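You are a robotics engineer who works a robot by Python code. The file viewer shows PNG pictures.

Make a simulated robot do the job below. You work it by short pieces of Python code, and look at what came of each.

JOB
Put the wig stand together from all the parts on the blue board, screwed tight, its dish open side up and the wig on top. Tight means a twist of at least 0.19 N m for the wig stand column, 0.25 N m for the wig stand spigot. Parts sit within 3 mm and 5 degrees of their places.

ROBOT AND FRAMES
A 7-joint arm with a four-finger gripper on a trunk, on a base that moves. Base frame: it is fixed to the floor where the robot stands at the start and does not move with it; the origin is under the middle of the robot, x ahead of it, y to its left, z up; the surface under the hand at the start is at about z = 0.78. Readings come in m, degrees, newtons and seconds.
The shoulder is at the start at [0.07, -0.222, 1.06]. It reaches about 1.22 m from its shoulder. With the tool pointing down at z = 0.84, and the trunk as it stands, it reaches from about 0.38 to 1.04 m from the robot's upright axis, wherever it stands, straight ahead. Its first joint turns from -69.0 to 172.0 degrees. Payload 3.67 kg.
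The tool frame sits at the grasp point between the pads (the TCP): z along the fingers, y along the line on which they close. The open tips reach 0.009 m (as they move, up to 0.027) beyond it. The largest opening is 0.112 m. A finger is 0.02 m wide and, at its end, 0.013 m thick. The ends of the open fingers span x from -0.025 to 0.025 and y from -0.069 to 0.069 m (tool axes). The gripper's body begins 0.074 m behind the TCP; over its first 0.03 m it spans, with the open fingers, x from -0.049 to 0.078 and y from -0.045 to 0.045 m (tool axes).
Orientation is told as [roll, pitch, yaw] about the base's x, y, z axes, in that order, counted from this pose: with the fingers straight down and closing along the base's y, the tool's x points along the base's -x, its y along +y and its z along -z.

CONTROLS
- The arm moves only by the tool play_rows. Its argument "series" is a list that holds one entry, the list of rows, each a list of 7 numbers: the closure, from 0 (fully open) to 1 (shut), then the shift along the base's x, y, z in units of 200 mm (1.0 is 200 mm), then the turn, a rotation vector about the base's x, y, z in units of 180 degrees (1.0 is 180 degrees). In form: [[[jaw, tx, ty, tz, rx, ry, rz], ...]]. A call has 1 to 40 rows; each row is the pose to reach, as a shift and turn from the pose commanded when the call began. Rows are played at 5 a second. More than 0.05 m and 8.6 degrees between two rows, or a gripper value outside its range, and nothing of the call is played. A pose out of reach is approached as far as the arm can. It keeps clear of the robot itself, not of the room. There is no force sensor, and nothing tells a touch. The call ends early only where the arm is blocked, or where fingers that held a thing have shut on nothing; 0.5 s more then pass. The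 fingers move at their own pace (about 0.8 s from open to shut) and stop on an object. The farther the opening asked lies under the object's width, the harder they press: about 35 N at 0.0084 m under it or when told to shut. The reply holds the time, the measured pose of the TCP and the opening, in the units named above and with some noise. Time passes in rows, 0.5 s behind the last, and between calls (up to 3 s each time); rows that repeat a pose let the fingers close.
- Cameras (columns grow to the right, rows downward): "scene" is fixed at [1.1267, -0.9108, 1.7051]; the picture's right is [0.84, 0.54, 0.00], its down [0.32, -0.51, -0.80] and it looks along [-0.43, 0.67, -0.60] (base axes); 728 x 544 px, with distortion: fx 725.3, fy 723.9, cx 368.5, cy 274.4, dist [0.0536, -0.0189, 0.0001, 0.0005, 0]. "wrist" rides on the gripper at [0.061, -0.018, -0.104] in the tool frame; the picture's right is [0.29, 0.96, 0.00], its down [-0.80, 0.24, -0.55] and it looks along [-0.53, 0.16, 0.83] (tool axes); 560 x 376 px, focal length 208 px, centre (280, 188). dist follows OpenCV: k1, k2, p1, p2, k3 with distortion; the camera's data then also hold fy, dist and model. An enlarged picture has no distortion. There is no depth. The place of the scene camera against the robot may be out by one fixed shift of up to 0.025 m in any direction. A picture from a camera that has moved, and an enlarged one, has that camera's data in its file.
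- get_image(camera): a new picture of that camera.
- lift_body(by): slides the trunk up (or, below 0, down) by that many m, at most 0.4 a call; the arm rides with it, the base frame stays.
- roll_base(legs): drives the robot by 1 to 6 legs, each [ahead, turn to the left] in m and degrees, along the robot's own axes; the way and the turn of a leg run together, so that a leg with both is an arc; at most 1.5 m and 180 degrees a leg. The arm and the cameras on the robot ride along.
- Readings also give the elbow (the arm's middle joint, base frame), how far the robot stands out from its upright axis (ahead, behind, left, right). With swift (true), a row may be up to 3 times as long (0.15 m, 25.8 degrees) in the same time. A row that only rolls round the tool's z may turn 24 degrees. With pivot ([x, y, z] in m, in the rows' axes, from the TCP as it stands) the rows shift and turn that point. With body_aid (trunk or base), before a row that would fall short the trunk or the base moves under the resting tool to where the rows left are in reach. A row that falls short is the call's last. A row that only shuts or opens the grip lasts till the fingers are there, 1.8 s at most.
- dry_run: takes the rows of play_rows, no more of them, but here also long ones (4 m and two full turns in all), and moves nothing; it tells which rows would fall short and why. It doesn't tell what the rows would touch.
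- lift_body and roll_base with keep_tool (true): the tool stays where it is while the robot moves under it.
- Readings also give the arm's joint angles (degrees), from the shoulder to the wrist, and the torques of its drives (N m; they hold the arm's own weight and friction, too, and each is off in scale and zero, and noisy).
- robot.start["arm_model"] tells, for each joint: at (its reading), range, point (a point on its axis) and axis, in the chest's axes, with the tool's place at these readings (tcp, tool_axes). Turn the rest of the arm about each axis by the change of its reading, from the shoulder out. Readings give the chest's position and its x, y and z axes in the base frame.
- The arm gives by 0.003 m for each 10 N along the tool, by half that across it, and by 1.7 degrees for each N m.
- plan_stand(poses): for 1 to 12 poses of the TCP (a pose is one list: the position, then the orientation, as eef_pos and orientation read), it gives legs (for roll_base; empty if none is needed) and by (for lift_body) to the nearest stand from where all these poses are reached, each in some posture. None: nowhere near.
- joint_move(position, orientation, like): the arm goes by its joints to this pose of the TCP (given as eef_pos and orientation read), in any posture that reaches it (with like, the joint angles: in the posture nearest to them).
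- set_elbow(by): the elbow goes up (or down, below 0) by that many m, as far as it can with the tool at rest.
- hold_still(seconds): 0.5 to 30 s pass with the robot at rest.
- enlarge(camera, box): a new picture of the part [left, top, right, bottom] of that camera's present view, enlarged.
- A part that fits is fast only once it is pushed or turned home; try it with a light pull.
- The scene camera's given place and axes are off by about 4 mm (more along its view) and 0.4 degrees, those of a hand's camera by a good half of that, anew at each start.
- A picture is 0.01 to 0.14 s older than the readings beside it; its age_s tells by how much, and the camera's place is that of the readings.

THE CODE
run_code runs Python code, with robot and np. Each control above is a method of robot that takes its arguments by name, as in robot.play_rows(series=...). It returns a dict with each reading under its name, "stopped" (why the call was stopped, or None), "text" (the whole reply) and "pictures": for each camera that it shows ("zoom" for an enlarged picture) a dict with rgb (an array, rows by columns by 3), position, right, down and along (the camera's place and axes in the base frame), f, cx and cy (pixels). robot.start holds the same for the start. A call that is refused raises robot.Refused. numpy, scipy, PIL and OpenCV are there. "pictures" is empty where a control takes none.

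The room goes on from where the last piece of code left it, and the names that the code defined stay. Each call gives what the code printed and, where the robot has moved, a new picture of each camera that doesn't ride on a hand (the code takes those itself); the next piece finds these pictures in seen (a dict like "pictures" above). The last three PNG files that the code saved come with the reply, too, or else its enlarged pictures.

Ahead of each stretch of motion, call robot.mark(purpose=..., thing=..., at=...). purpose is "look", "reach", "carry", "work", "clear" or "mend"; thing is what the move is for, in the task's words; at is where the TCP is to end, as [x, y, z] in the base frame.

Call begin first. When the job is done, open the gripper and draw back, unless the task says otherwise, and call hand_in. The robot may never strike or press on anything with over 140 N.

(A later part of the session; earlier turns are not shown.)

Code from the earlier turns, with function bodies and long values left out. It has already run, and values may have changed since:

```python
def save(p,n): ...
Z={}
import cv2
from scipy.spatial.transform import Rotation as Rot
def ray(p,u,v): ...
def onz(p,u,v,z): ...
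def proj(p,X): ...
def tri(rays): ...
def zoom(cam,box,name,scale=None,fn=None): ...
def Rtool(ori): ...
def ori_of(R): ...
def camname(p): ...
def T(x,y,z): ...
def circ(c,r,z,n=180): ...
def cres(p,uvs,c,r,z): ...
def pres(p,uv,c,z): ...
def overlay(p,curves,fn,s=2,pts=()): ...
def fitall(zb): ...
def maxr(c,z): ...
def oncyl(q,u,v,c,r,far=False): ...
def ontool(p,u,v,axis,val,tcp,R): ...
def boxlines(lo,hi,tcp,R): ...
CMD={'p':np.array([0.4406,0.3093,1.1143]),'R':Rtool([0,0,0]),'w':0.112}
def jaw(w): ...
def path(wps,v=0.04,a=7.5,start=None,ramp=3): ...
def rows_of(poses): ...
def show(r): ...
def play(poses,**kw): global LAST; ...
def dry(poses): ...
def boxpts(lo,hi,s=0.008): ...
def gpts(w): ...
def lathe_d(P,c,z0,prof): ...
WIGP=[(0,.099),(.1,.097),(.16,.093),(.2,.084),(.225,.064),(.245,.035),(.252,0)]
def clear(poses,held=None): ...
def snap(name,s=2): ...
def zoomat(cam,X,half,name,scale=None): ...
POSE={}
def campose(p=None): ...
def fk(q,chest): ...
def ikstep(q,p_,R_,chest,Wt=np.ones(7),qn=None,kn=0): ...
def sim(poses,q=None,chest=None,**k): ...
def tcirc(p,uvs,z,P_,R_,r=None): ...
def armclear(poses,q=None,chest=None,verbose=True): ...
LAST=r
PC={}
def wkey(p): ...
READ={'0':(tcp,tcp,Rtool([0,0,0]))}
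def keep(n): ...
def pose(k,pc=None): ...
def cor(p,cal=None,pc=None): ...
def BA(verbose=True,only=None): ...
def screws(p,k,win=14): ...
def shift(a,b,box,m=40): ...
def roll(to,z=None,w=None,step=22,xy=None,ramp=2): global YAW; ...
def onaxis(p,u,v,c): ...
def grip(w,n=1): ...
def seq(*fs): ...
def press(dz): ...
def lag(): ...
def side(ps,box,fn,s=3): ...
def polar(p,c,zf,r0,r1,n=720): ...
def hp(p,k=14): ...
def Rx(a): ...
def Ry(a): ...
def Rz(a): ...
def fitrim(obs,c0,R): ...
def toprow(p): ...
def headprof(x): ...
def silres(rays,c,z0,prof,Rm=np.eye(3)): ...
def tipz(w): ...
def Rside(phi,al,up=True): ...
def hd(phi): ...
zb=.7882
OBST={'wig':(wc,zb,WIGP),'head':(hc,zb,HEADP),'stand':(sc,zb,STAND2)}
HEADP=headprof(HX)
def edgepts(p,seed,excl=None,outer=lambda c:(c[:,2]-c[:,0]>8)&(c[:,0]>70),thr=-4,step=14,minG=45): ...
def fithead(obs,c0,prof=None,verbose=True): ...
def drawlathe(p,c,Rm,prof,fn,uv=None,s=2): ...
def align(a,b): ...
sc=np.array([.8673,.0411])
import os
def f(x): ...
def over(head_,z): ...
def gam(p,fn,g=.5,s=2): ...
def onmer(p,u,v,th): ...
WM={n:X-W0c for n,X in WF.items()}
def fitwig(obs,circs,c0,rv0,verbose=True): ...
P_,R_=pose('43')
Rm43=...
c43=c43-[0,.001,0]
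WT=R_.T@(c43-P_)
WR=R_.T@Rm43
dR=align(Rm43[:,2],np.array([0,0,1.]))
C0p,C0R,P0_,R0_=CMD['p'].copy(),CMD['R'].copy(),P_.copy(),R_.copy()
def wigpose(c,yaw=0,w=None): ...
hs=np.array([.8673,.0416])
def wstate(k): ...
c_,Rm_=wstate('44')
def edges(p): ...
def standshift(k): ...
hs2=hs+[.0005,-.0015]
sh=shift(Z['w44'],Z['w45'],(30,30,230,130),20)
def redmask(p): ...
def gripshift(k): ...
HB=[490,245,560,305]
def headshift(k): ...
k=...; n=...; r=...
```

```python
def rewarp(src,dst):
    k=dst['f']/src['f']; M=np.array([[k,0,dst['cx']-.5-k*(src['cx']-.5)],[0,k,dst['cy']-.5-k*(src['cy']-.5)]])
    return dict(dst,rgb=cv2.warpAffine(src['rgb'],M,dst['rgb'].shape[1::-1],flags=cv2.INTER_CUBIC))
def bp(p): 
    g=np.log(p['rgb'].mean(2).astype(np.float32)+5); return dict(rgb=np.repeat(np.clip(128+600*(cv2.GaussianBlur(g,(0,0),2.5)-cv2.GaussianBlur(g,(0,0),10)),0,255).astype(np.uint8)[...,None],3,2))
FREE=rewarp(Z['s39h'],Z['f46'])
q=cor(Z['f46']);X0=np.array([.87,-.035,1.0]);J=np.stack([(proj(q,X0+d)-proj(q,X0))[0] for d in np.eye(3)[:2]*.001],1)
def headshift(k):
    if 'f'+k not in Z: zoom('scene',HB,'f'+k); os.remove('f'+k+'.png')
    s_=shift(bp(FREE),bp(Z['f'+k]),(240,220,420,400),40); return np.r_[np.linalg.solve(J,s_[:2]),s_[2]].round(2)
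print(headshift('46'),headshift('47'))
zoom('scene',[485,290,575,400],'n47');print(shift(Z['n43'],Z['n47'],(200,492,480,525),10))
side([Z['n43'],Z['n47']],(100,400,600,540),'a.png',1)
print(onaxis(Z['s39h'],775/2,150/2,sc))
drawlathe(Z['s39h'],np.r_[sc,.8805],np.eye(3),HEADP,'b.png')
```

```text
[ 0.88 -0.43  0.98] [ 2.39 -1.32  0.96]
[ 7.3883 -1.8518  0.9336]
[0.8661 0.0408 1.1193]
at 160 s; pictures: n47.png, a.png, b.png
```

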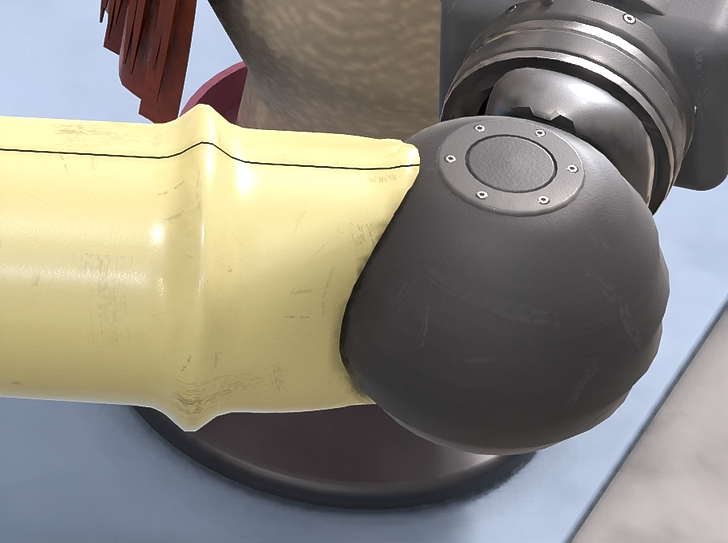

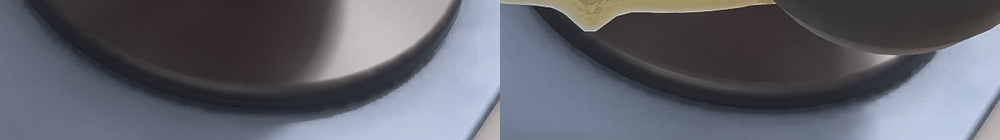

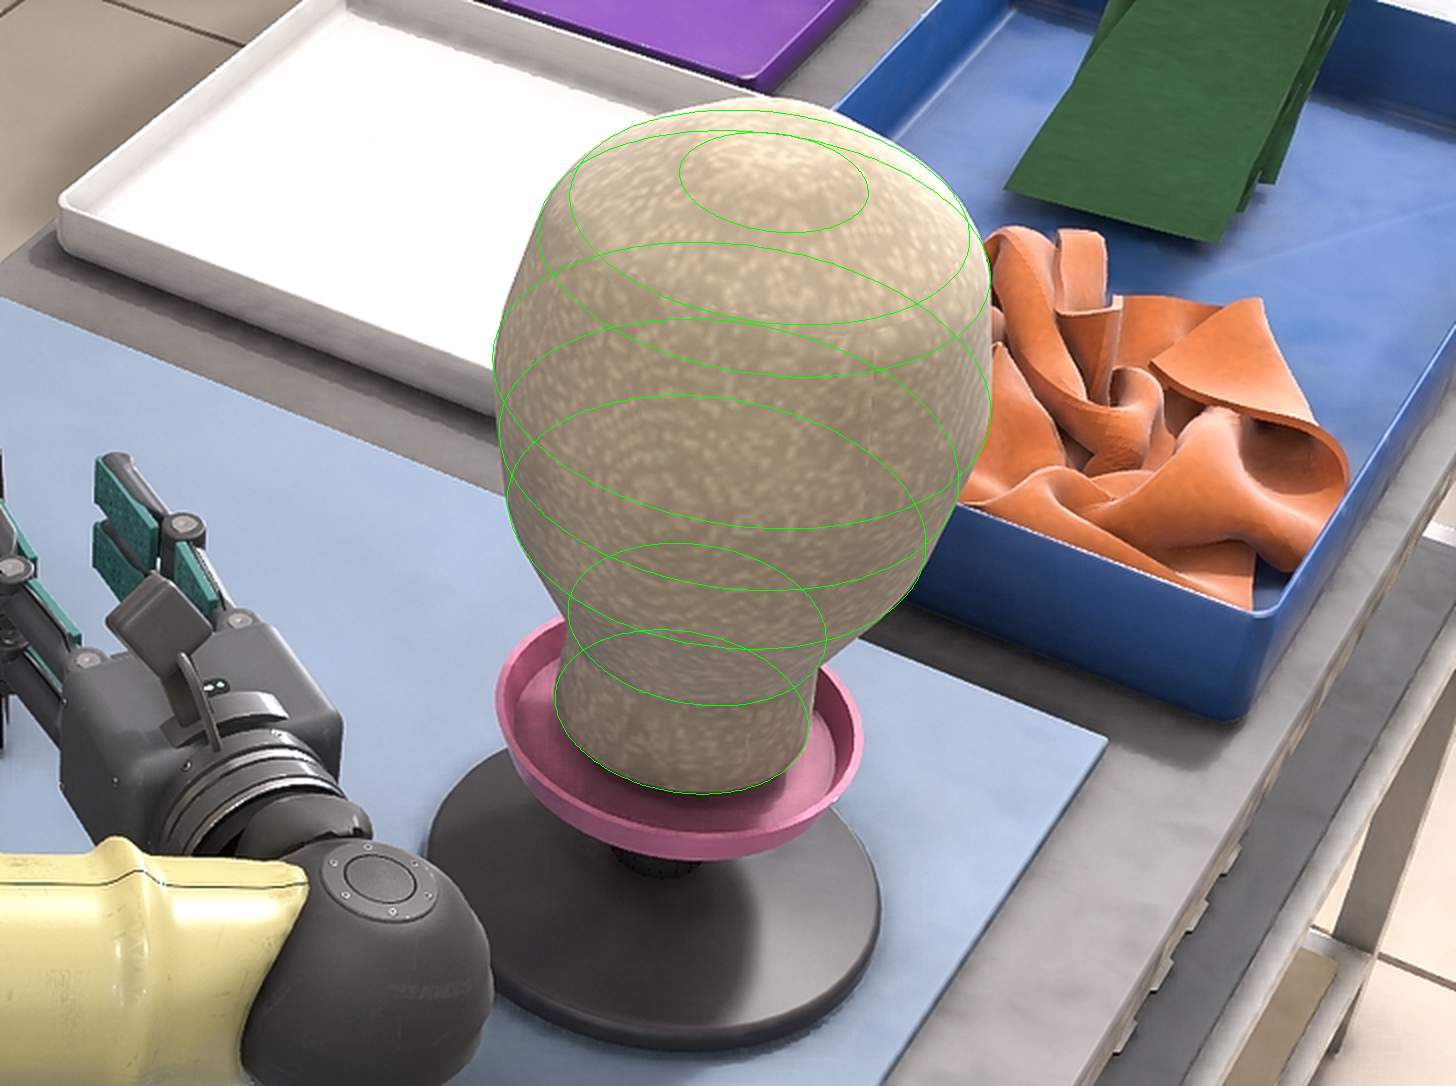

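```python
keep('48')
print(CMD['p'], CMD['w'])
print(np.round(CMD['R'],3))
print(LAST['text'][:1500] if isinstance(LAST,dict) else LAST)
snap('w48')
zoom('scene',[435,130,675,370],'z48',2)
r=robot.get_image(camera='scene')
from PIL import Image
Image.fromarray(r['pictures']['scene']['rgb']).save('scene48.png')
import inspect
```

```text
campose [0.9629 0.0021 1.0833] [95.21 82.75  9.99] minus cmd [-0.7  0.8 -0.8]
[0.9635 0.0012 1.0841] 0.0
[[-0.125  0.988 -0.087]
 [-0.02   0.085  0.996]
 [ 0.992  0.126  0.009]]
clock: 160.5
eef_pos: [0.963, 0.0033, 1.0832]
orientation: [94.5, 82.8, 9.3]
opening: 0.0088
joint angles: [66.4, 21.9, 120.3, 52.8, 149.9, 70.4, -94.9]
joint torques: [55.21, 0.59, 15.54, 13.16, 2.51, -0.02, 0.69]
elbow: [0.5288, -0.3877, 1.0793]
joints allow a turn about the tool's z of: [270.0, -80.0]
trunk travel left (down, up): [-0.708, 0.132]
robot x, y, heading: [-0.001, -0.001, -0.0]
stands out: [1.032, 0.28, 0.3, 0.483]
chest position: [0.0006, -0.0012, 1.2603]
chest axes: [[1.0, 0.0, -0.0003], [0.0, 1.0, 0.0005], [0.0003, -0.0005, 1.0]]
at 160 s; pictures: w48.png, z48.png, scene48.png
```

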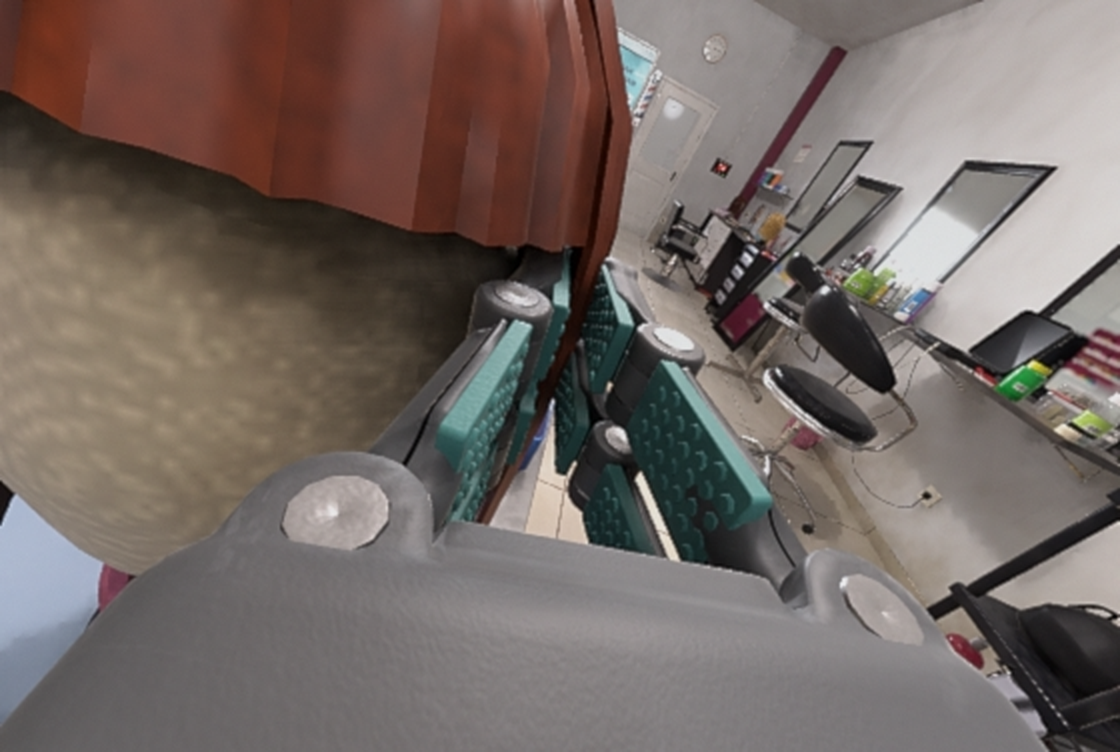

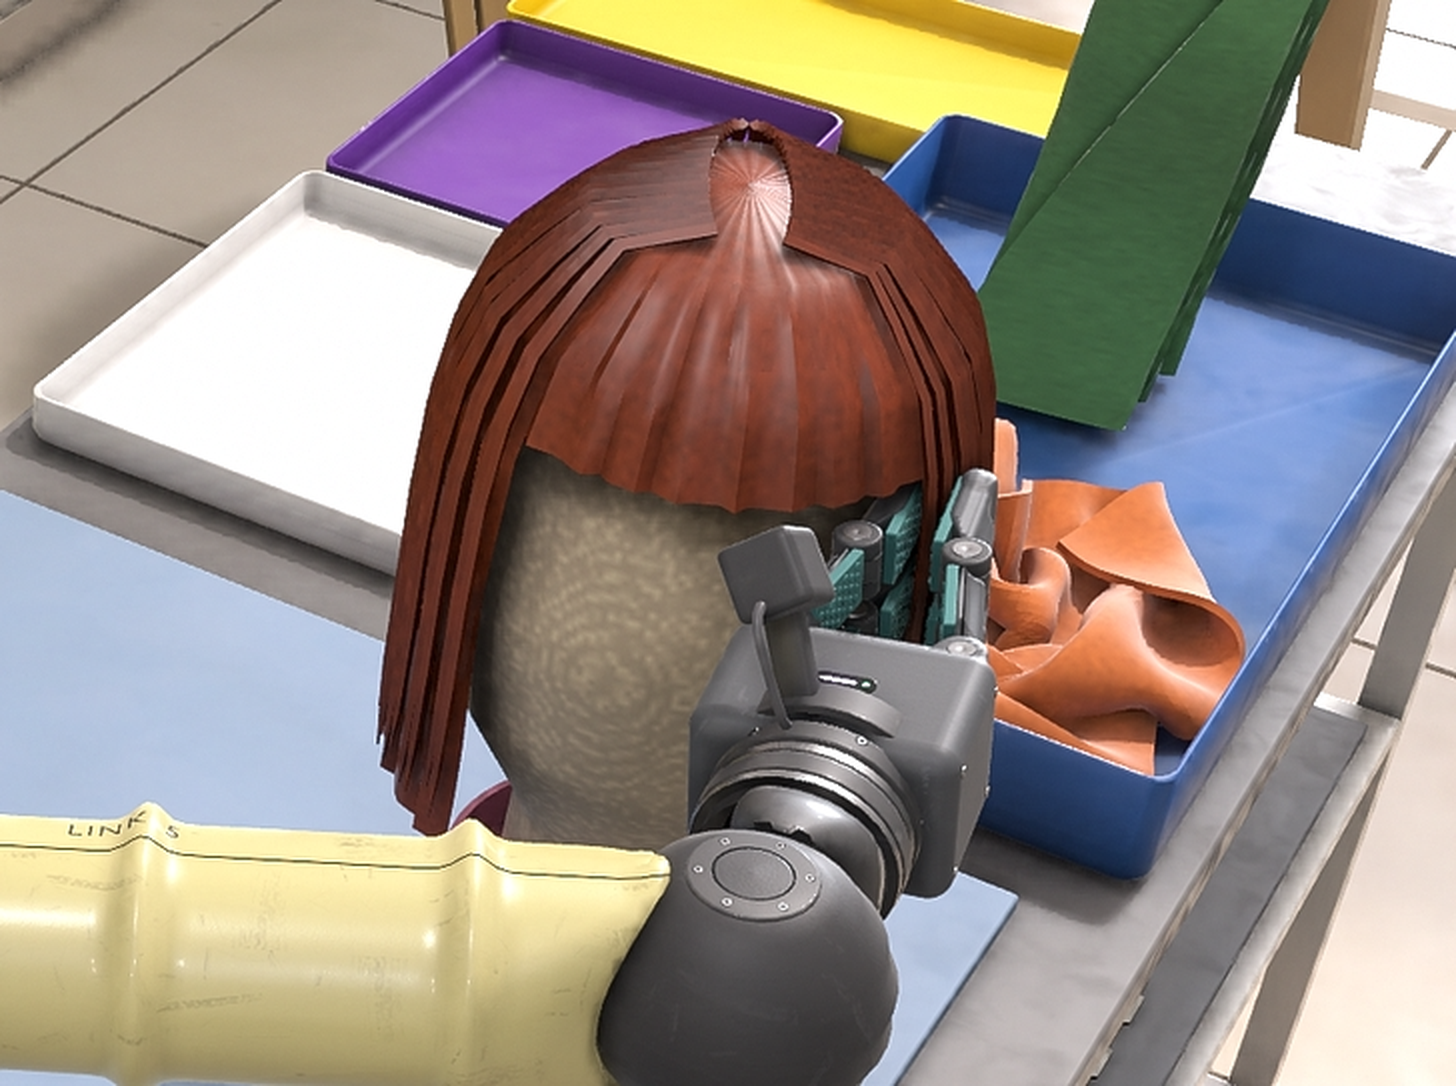

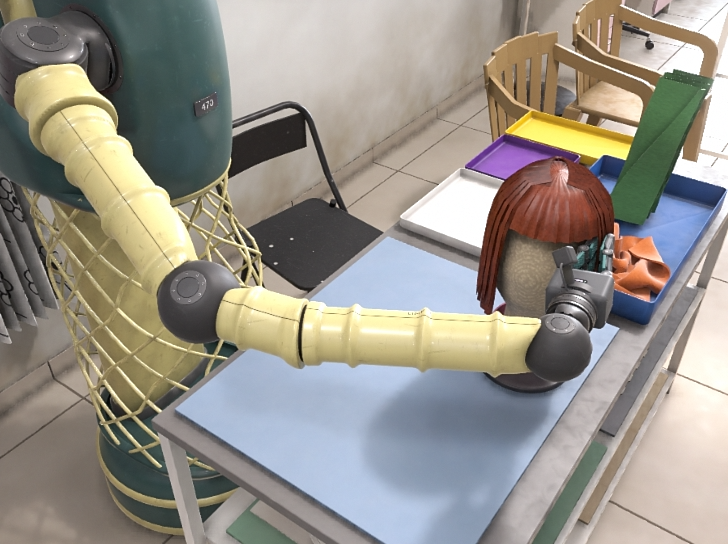

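```python
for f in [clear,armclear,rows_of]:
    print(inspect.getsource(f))
print({k:(v[0],v[1],np.round(np.array(v[2]),4).tolist()) for k,v in OBST.items()})
print(np.round(np.array(WIGP),4).tolist())
print({k:np.round(v,4).tolist() for k,v in WM.items()})
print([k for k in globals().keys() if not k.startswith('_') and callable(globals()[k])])
print(headshift('48')); wstate('48')
```

```text
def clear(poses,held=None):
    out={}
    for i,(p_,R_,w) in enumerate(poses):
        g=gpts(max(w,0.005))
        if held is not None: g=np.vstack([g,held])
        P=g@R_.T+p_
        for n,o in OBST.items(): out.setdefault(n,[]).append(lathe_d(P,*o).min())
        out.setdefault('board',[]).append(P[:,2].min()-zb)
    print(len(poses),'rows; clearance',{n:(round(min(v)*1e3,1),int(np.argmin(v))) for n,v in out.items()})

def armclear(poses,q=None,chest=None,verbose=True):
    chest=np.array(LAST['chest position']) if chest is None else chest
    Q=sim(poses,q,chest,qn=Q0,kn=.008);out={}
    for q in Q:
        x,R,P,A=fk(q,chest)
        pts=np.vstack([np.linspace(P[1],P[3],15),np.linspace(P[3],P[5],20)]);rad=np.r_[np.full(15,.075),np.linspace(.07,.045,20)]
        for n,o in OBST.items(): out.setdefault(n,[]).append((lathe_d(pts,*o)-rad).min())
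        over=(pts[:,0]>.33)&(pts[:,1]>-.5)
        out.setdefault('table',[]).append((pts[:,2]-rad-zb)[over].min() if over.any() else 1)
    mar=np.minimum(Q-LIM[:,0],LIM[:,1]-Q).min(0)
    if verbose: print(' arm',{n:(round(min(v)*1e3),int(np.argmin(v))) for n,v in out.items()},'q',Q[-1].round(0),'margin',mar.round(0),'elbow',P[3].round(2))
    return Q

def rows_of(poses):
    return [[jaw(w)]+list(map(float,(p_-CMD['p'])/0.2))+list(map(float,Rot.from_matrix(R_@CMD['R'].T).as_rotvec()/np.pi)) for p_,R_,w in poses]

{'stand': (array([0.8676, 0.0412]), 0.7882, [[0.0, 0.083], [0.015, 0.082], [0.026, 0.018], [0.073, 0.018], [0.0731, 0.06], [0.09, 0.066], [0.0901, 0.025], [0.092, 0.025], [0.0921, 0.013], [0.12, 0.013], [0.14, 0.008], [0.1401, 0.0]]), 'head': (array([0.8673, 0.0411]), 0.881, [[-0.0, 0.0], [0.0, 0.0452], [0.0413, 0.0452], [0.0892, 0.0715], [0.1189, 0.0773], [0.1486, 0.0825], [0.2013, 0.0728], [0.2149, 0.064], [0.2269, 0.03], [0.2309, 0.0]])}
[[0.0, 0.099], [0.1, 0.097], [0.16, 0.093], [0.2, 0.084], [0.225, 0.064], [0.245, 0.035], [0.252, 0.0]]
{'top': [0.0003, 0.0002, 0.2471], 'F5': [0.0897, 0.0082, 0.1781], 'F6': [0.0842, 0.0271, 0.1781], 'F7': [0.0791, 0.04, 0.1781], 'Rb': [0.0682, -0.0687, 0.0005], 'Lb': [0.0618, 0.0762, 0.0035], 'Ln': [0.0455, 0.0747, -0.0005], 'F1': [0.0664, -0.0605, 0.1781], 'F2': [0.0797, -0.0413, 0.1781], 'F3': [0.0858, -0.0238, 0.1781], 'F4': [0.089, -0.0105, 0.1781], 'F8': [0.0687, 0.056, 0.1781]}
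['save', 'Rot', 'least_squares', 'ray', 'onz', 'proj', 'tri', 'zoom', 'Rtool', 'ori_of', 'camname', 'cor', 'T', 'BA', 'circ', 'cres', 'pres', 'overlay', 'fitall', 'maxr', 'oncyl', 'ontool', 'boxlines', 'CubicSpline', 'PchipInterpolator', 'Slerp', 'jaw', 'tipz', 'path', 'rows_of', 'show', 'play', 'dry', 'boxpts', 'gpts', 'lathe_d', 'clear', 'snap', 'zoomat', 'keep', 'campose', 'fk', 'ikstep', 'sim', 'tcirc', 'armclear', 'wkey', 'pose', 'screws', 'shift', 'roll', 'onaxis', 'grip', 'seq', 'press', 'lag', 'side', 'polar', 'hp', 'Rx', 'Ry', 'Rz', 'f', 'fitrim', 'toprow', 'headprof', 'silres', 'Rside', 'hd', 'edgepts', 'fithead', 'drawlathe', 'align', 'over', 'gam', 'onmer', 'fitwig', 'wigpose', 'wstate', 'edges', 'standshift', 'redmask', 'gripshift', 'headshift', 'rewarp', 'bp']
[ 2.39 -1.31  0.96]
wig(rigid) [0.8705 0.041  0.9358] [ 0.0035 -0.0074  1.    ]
at 160 s; pictures: 350_zoom.png
```

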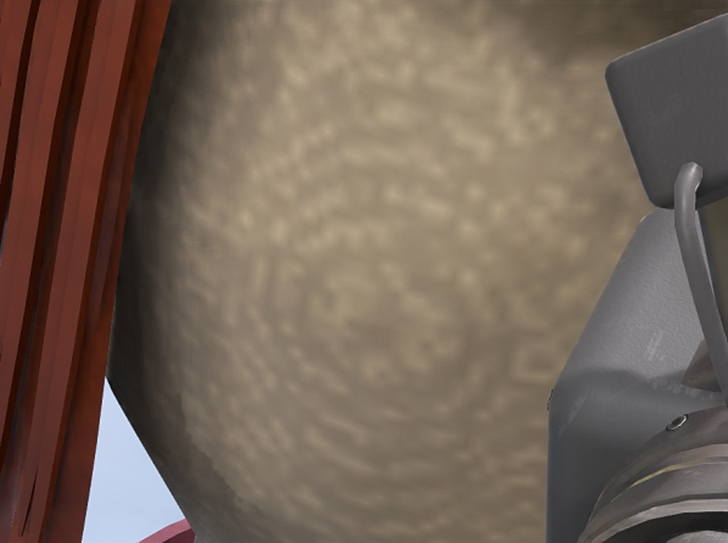

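```python
P48,R48=pose('48'); print(P48, CMD['p'])
tz=CMD['R'][:,2].copy(); tz[2]=0; tz/=np.linalg.norm(tz); out_=np.array([tz[1],-tz[0],0])
def chk(back,outw,dz,w):
    p=P48-tz*back+out_*outw+np.array([0,0,dz]); g=gpts(w); P=g@R48.T+p
    d=lathe_d(P,*OBST['head']); i=d.argmin()
    # fringe support: top face of the inner upper finger
    tp=tipz(w)
    pts=np.array([[0.025,y,z] for y in np.linspace(-w/2-.013,-w/2,14) for z in np.linspace(tp-.035,tp,36)])@R48.T+p
    r=np.linalg.norm(pts[:,:2]-sc[:2],axis=1)
    tip=np.array([0.0,-w/2,tp])@R48.T+p
    print(f'back {back*1e3:4.0f} out {outw*1e3:4.1f} dz {dz*1e3:4.0f}: head gap {d[i]*1e3:5.1f} at tool {np.round(g[i],3)}; top face r {r.min():.4f}-{r.max():.4f}; tip ang {np.degrees(np.arctan2(tip[1]-sc[1],tip[0]-sc[0])):.1f} r {np.linalg.norm(tip[:2]-sc[:2]):.4f}')
chk(0,0,0,.009)
for a in [(0,0,0),(0,.001,0),(.007,.001,0),(.014,.001,0),(.014,.001,-.01),(.016,.002,-.02),(.016,.004,-.03),(.016,.004,-.045),(.02,.002,-.045),(.025,.0,-.045),(.03,0,-.045)]: chk(*a,.016)
```

```text
[0.963  0.0028 1.0833] [0.9635 0.0012 1.0841]
back    0 out  0.0 dz    0: head gap   2.7 at tool [-0.025 -0.017  0.026]; top face r 0.0743-0.1008; tip ang -7.8 r 0.0898
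back    0 out  0.0 dz    0: head gap  -0.9 at tool [-0.025 -0.021  0.027]; top face r 0.0708-0.0976; tip ang -8.0 r 0.0863
back    0 out  1.0 dz    0: head gap   0.1 at tool [-0.025 -0.021  0.027]; top face r 0.0718-0.0984; tip ang -7.8 r 0.0873
back    7 out  1.0 dz    0: head gap   2.1 at tool [-0.025 -0.021  0.027]; top face r 0.0740-0.1025; tip ang -12.2 r 0.0891
back   14 out  1.0 dz    0: head gap   4.6 at tool [-0.025 -0.021  0.027]; top face r 0.0768-0.1068; tip ang -16.4 r 0.0914
back   14 out  1.0 dz  -10: head gap   2.8 at tool [-0.025 -0.021  0.027]; top face r 0.0768-0.1068; tip ang -16.4 r 0.0914
back   16 out  2.0 dz  -20: head gap   2.7 at tool [-0.025 -0.021  0.027]; top face r 0.0786-0.1089; tip ang -17.3 r 0.0931
back   16 out  4.0 dz  -30: head gap   3.1 at tool [-0.019 -0.021  0.027]; top face r 0.0804-0.1104; tip ang -16.9 r 0.0949
back   16 out  4.0 dz  -45: head gap   1.3 at tool [-0.006 -0.021  0.027]; top face r 0.0804-0.1104; tip ang -16.9 r 0.0949
back   20 out  2.0 dz  -45: head gap   1.3 at tool [-0.006 -0.021  0.027]; top face r 0.0805-0.1115; tip ang -19.6 r 0.0947
back   25 out  0.0 dz  -45: head gap   2.0 at tool [-0.006 -0.021  0.027]; top face r 0.0814-0.1135; tip ang -22.8 r 0.0951
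back   30 out  0.0 dz  -45: head gap   4.7 at tool [-0.006 -0.021  0.027]; top face r 0.0842-0.1171; tip ang -25.4 r 0.0975
at 160 s; pictures: none, as the robot has not moved
```

```python
PR=CMD['p'].copy()
rel=lambda back,o,dz: PR-tz*back+out_*o+np.array([0,0,dz])
robot.mark(purpose='carry',thing='wig',at=[float(x) for x in rel(.019,.003,-.047)])
poses=[(rel(0,.0005,0),CMD['R'],.016),(rel(0.001,.001,0),CMD['R'],.016),(rel(0.004,.001,-.001),CMD['R'],.016),(rel(0.013,.001,-.004),CMD['R'],.016),(rel(0.018,.001,-.009),CMD['R'],.016),(rel(0.019,.001,-.014),CMD['R'],.016)]
clear(poses)
play(poses)
keep('49'); print(headshift('49'))
snap('w49')
zoom('scene',[435,130,675,370],'z49',2)
```

```text
6 rows; clearance {'stand': (np.float64(138.3), 5), 'head': (np.float64(0.6), 0), 'board': (np.float64(230.2), 5)}
stopped None | t 162.3 pos [0.9646, -0.0134, 1.0699] ori [90.7, 82.6, 5.4] open 0.0165
  q [66.0, 22.4, 120.5, 51.4, 149.7, 72.1, -96.2] tau [52.94, 1.65, 14.71, 13.24, 2.15, -0.02, 0.56] elbow [0.531, -0.3916, 1.0772] chest [0.0006, -0.001, 1.2603]
  cmd [ 0.9662 -0.0176  1.0701] [94.3 82.7  9.2] 0.016 err mm [-1.6  4.2 -0.2]
campose [ 0.9654 -0.0145  1.0709] [91.01 82.45  5.88] minus cmd [-0.7  3.1  0.8]
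[ 3.39 -8.81  0.79]
at 162 s; pictures: scene, w49.png, z49.png
```

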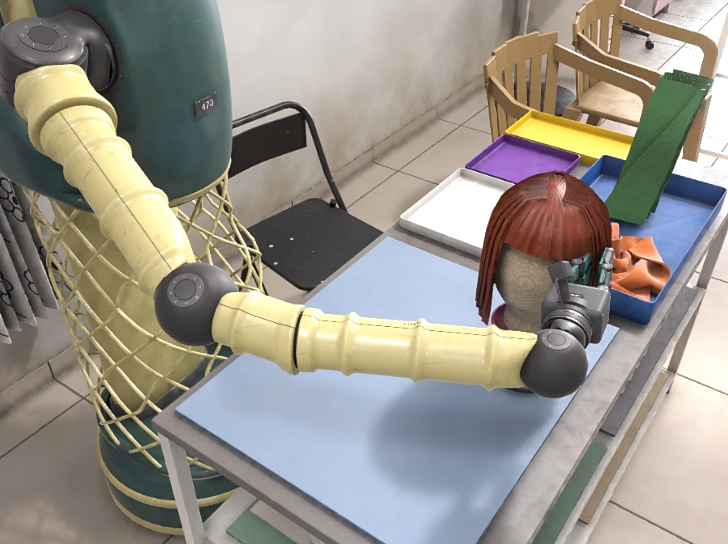

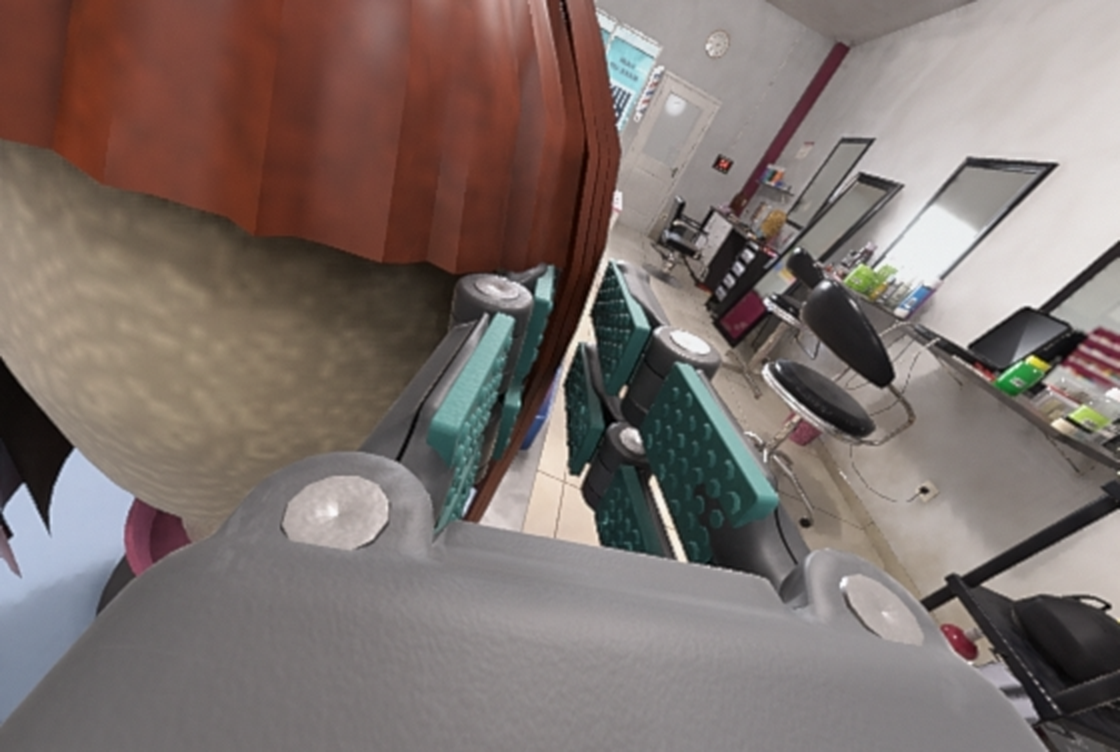

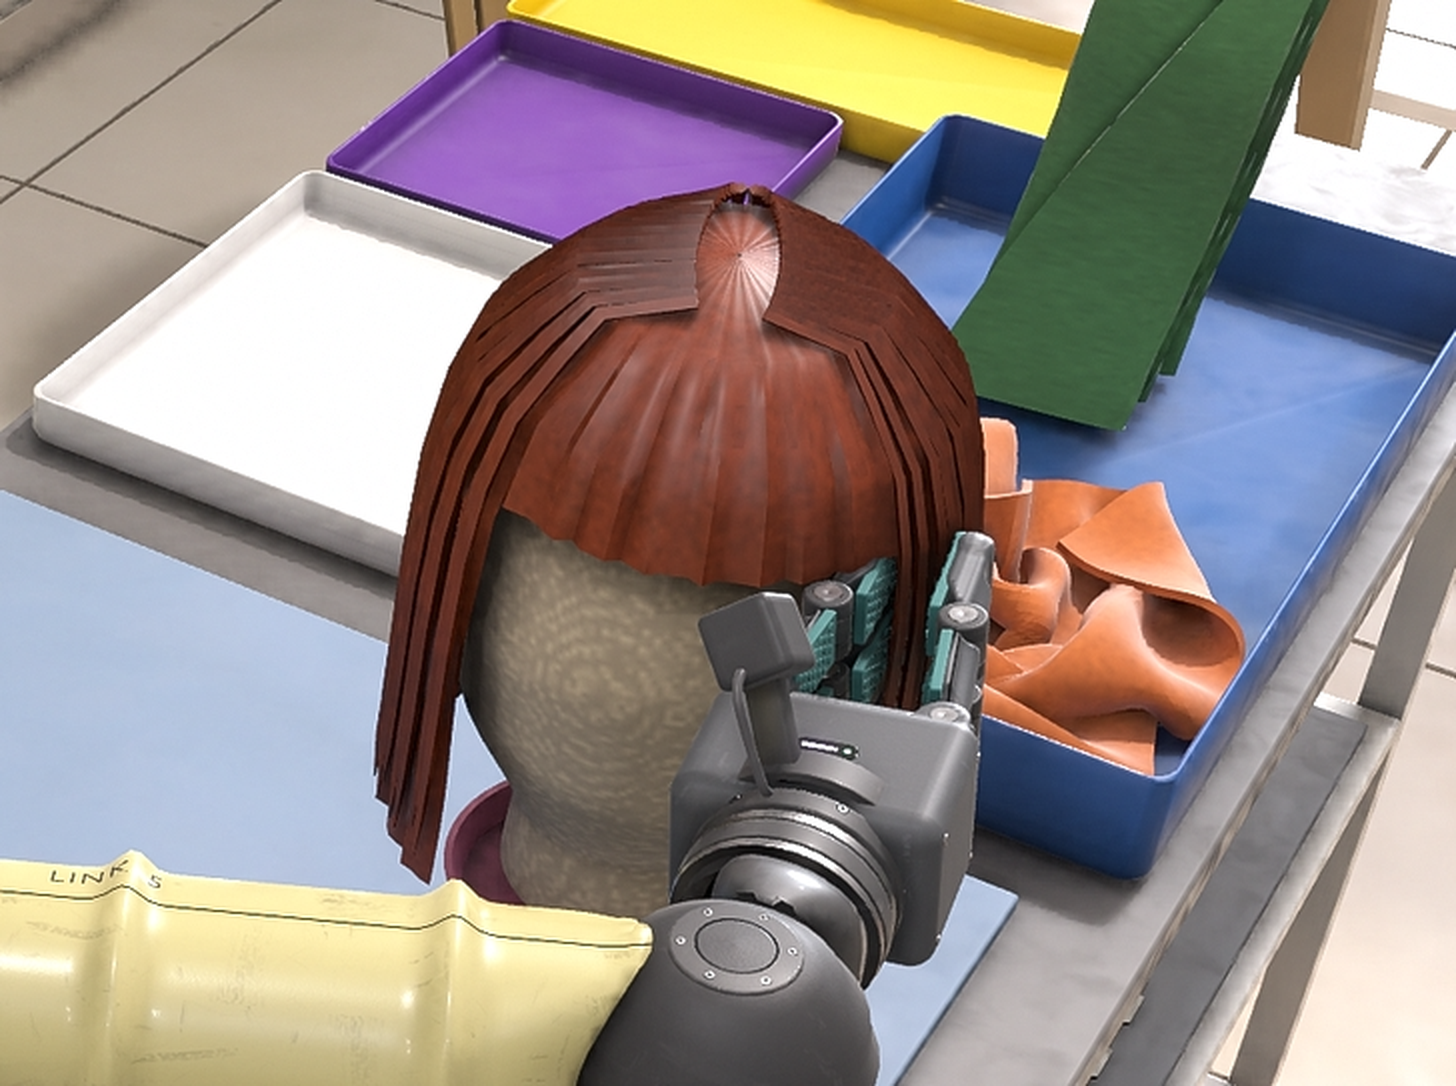

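```python
zoom('wrist',[220,115,370,255],'wz49',2)
p=zoom('scene',[555,235,630,300],'zz49',2)
p=zoom('scene',[440,280,540,355],'zd49',2)
c49,R49=fitwig([(Z['z49'],{'top':(740,256),'F1':(505,507),'Rb':(428,884)})],[],[.87,.03,.92],[0,0,np.radians(-72)])
c48,R48w=fitwig([(Z['z48'],{'top':(752,188),'F1':(527,447)})],[],[.87,.04,.936],[0,0,np.radians(-70)])
```

```text
wig bottom [0.8688 0.0436 0.9146] axis [ 0.0239 -0.0484  0.9985] tilt 3.09 yaw -74.2 top [0.8747 0.0316 1.1613] max 0.0
wig bottom [0.892  0.0487 0.932 ] axis [-0.0881 -0.0049  0.9961] tilt 5.06 yaw -77.0 top [0.8702 0.0475 1.178 ] max 0.0
at 162 s; pictures: wz49.png, zz49.png, zd49.png
```

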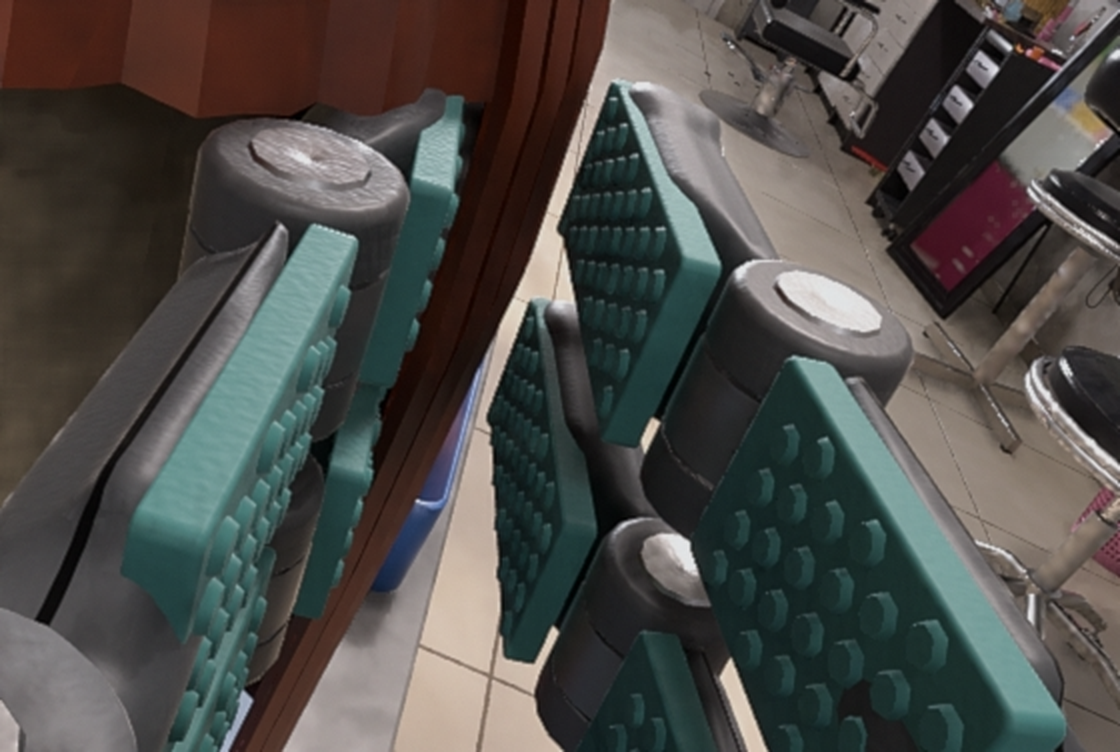

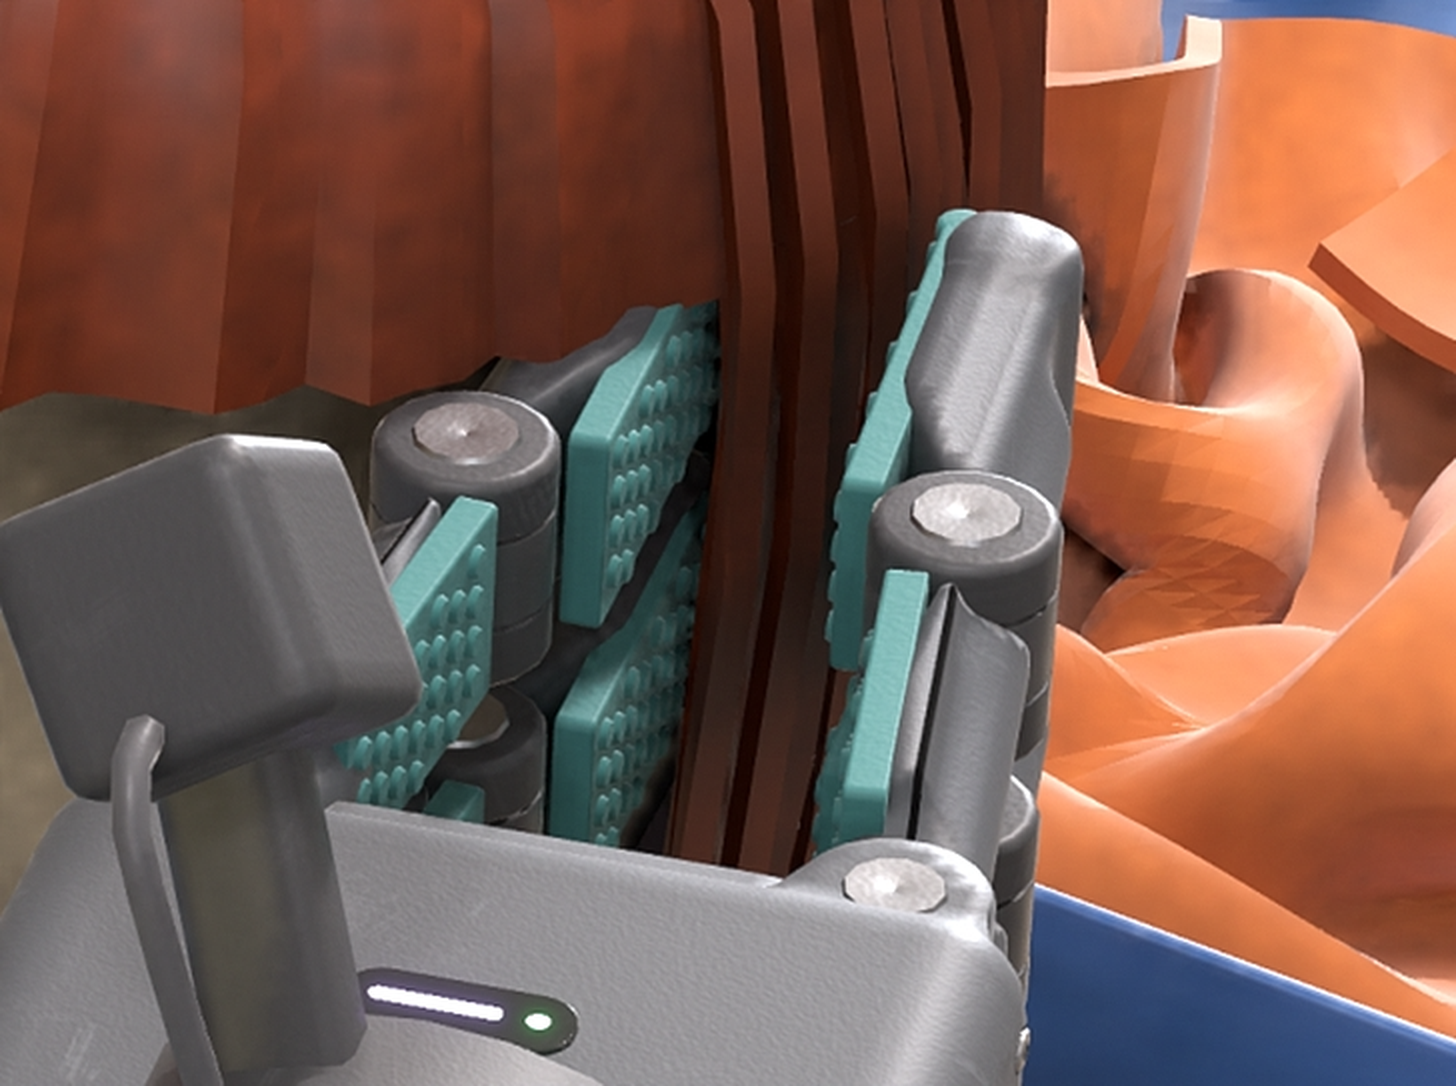

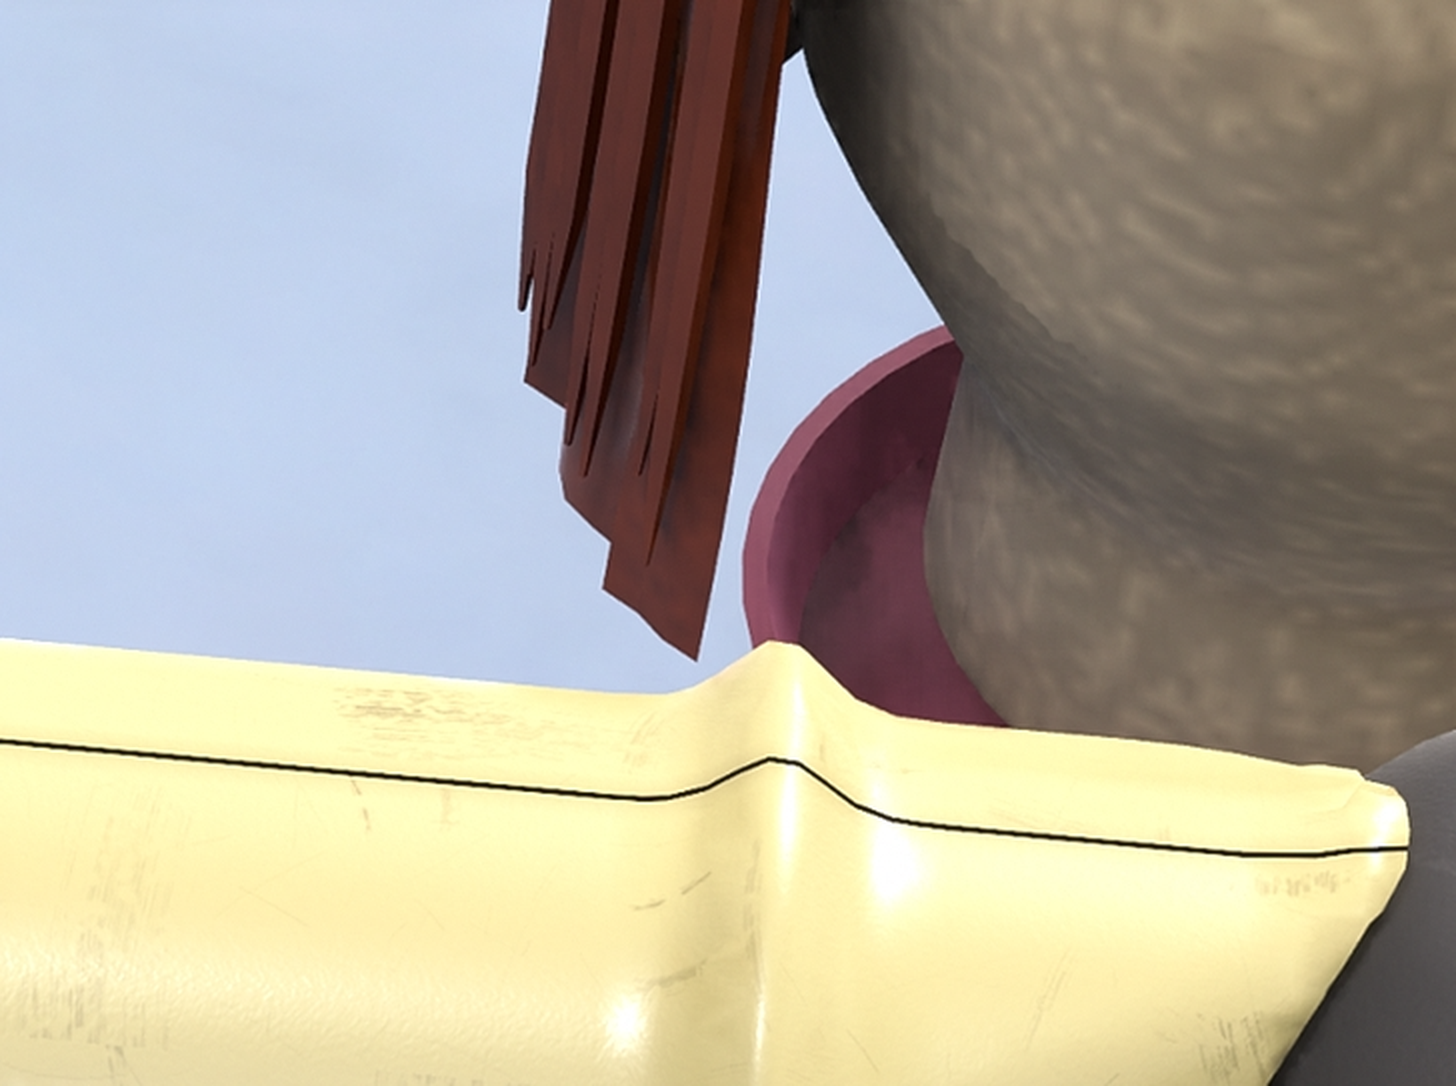

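```python
c48,R48w=wstate('48')
for n in WM:
    X=R48w@WM[n]+c48
    print(n,(proj(cor(Z['w48']),X)[0]*2).round(0),(proj(cor(Z['z48']),X)[0]*2).round(0))
overlay(Z['zd49'],[circ(sc[:2],.066,.8785),circ(sc[:2],.0452,.881)],'o1.png')
p=zoom('wrist',[0,210,150,330],'wd49',2)
overlay(p,[circ(sc[:2],.066,.8785),circ(sc[:2],.0452,.881),circ(sc[:2],.082,zb+.013),circ(sc[:2],.082,zb)],'o2.png')
print([k for k in Z.keys()][-60:])
```

```text
wig(rigid) [0.8705 0.041  0.9358] [ 0.0035 -0.0074  1.    ]
top [ 366. -276.] [749. 187.]
F5 [266. 200.] [736. 513.]
F6 [412. 233.] [796. 511.]
F7 [483. 246.] [837. 507.]
Rb [-38. 645.] [447. 851.]
Lb [436. 598.] [856. 890.]
Ln [431. 569.] [850. 868.]
F1 [-438. -106.] [526. 448.]
F2 [-279.   -8.] [582. 477.]
F3 [-70.  82.] [636. 494.]
F4 [ 79. 140.] [677. 505.]
F8 [548. 251.] [888. 495.]
['w30', 's30', 'head_top30', 'w31', 's31', 'w32', 's32', 'w33', 's33', 'w34', 'w35', 's35', 'h35', 'h36', 'w36', 'h37', 'w37', 'h38', 'w38', 'w39', 's39', 's39h', 'w39e', 'w39i', 's39n', 'w40e', 's40', 's40w', 'w41e', 's41', 's41w', 'w42e', 'w43e', 'w43', 's43', 'w43b', 's43b', 'n43', 'w44', 's44', 'n45', 'w45', 'n46', 'w46', 's46', 'f46', 'w47', 'f47', 's47', 'n47', 'w48', 'z48', 'f48', 'f49', 'w49', 'z49', 'wz49', 'zz49', 'zd49', 'wd49']
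at 162 s; pictures: o1.png, wd49.png, o2.png
```

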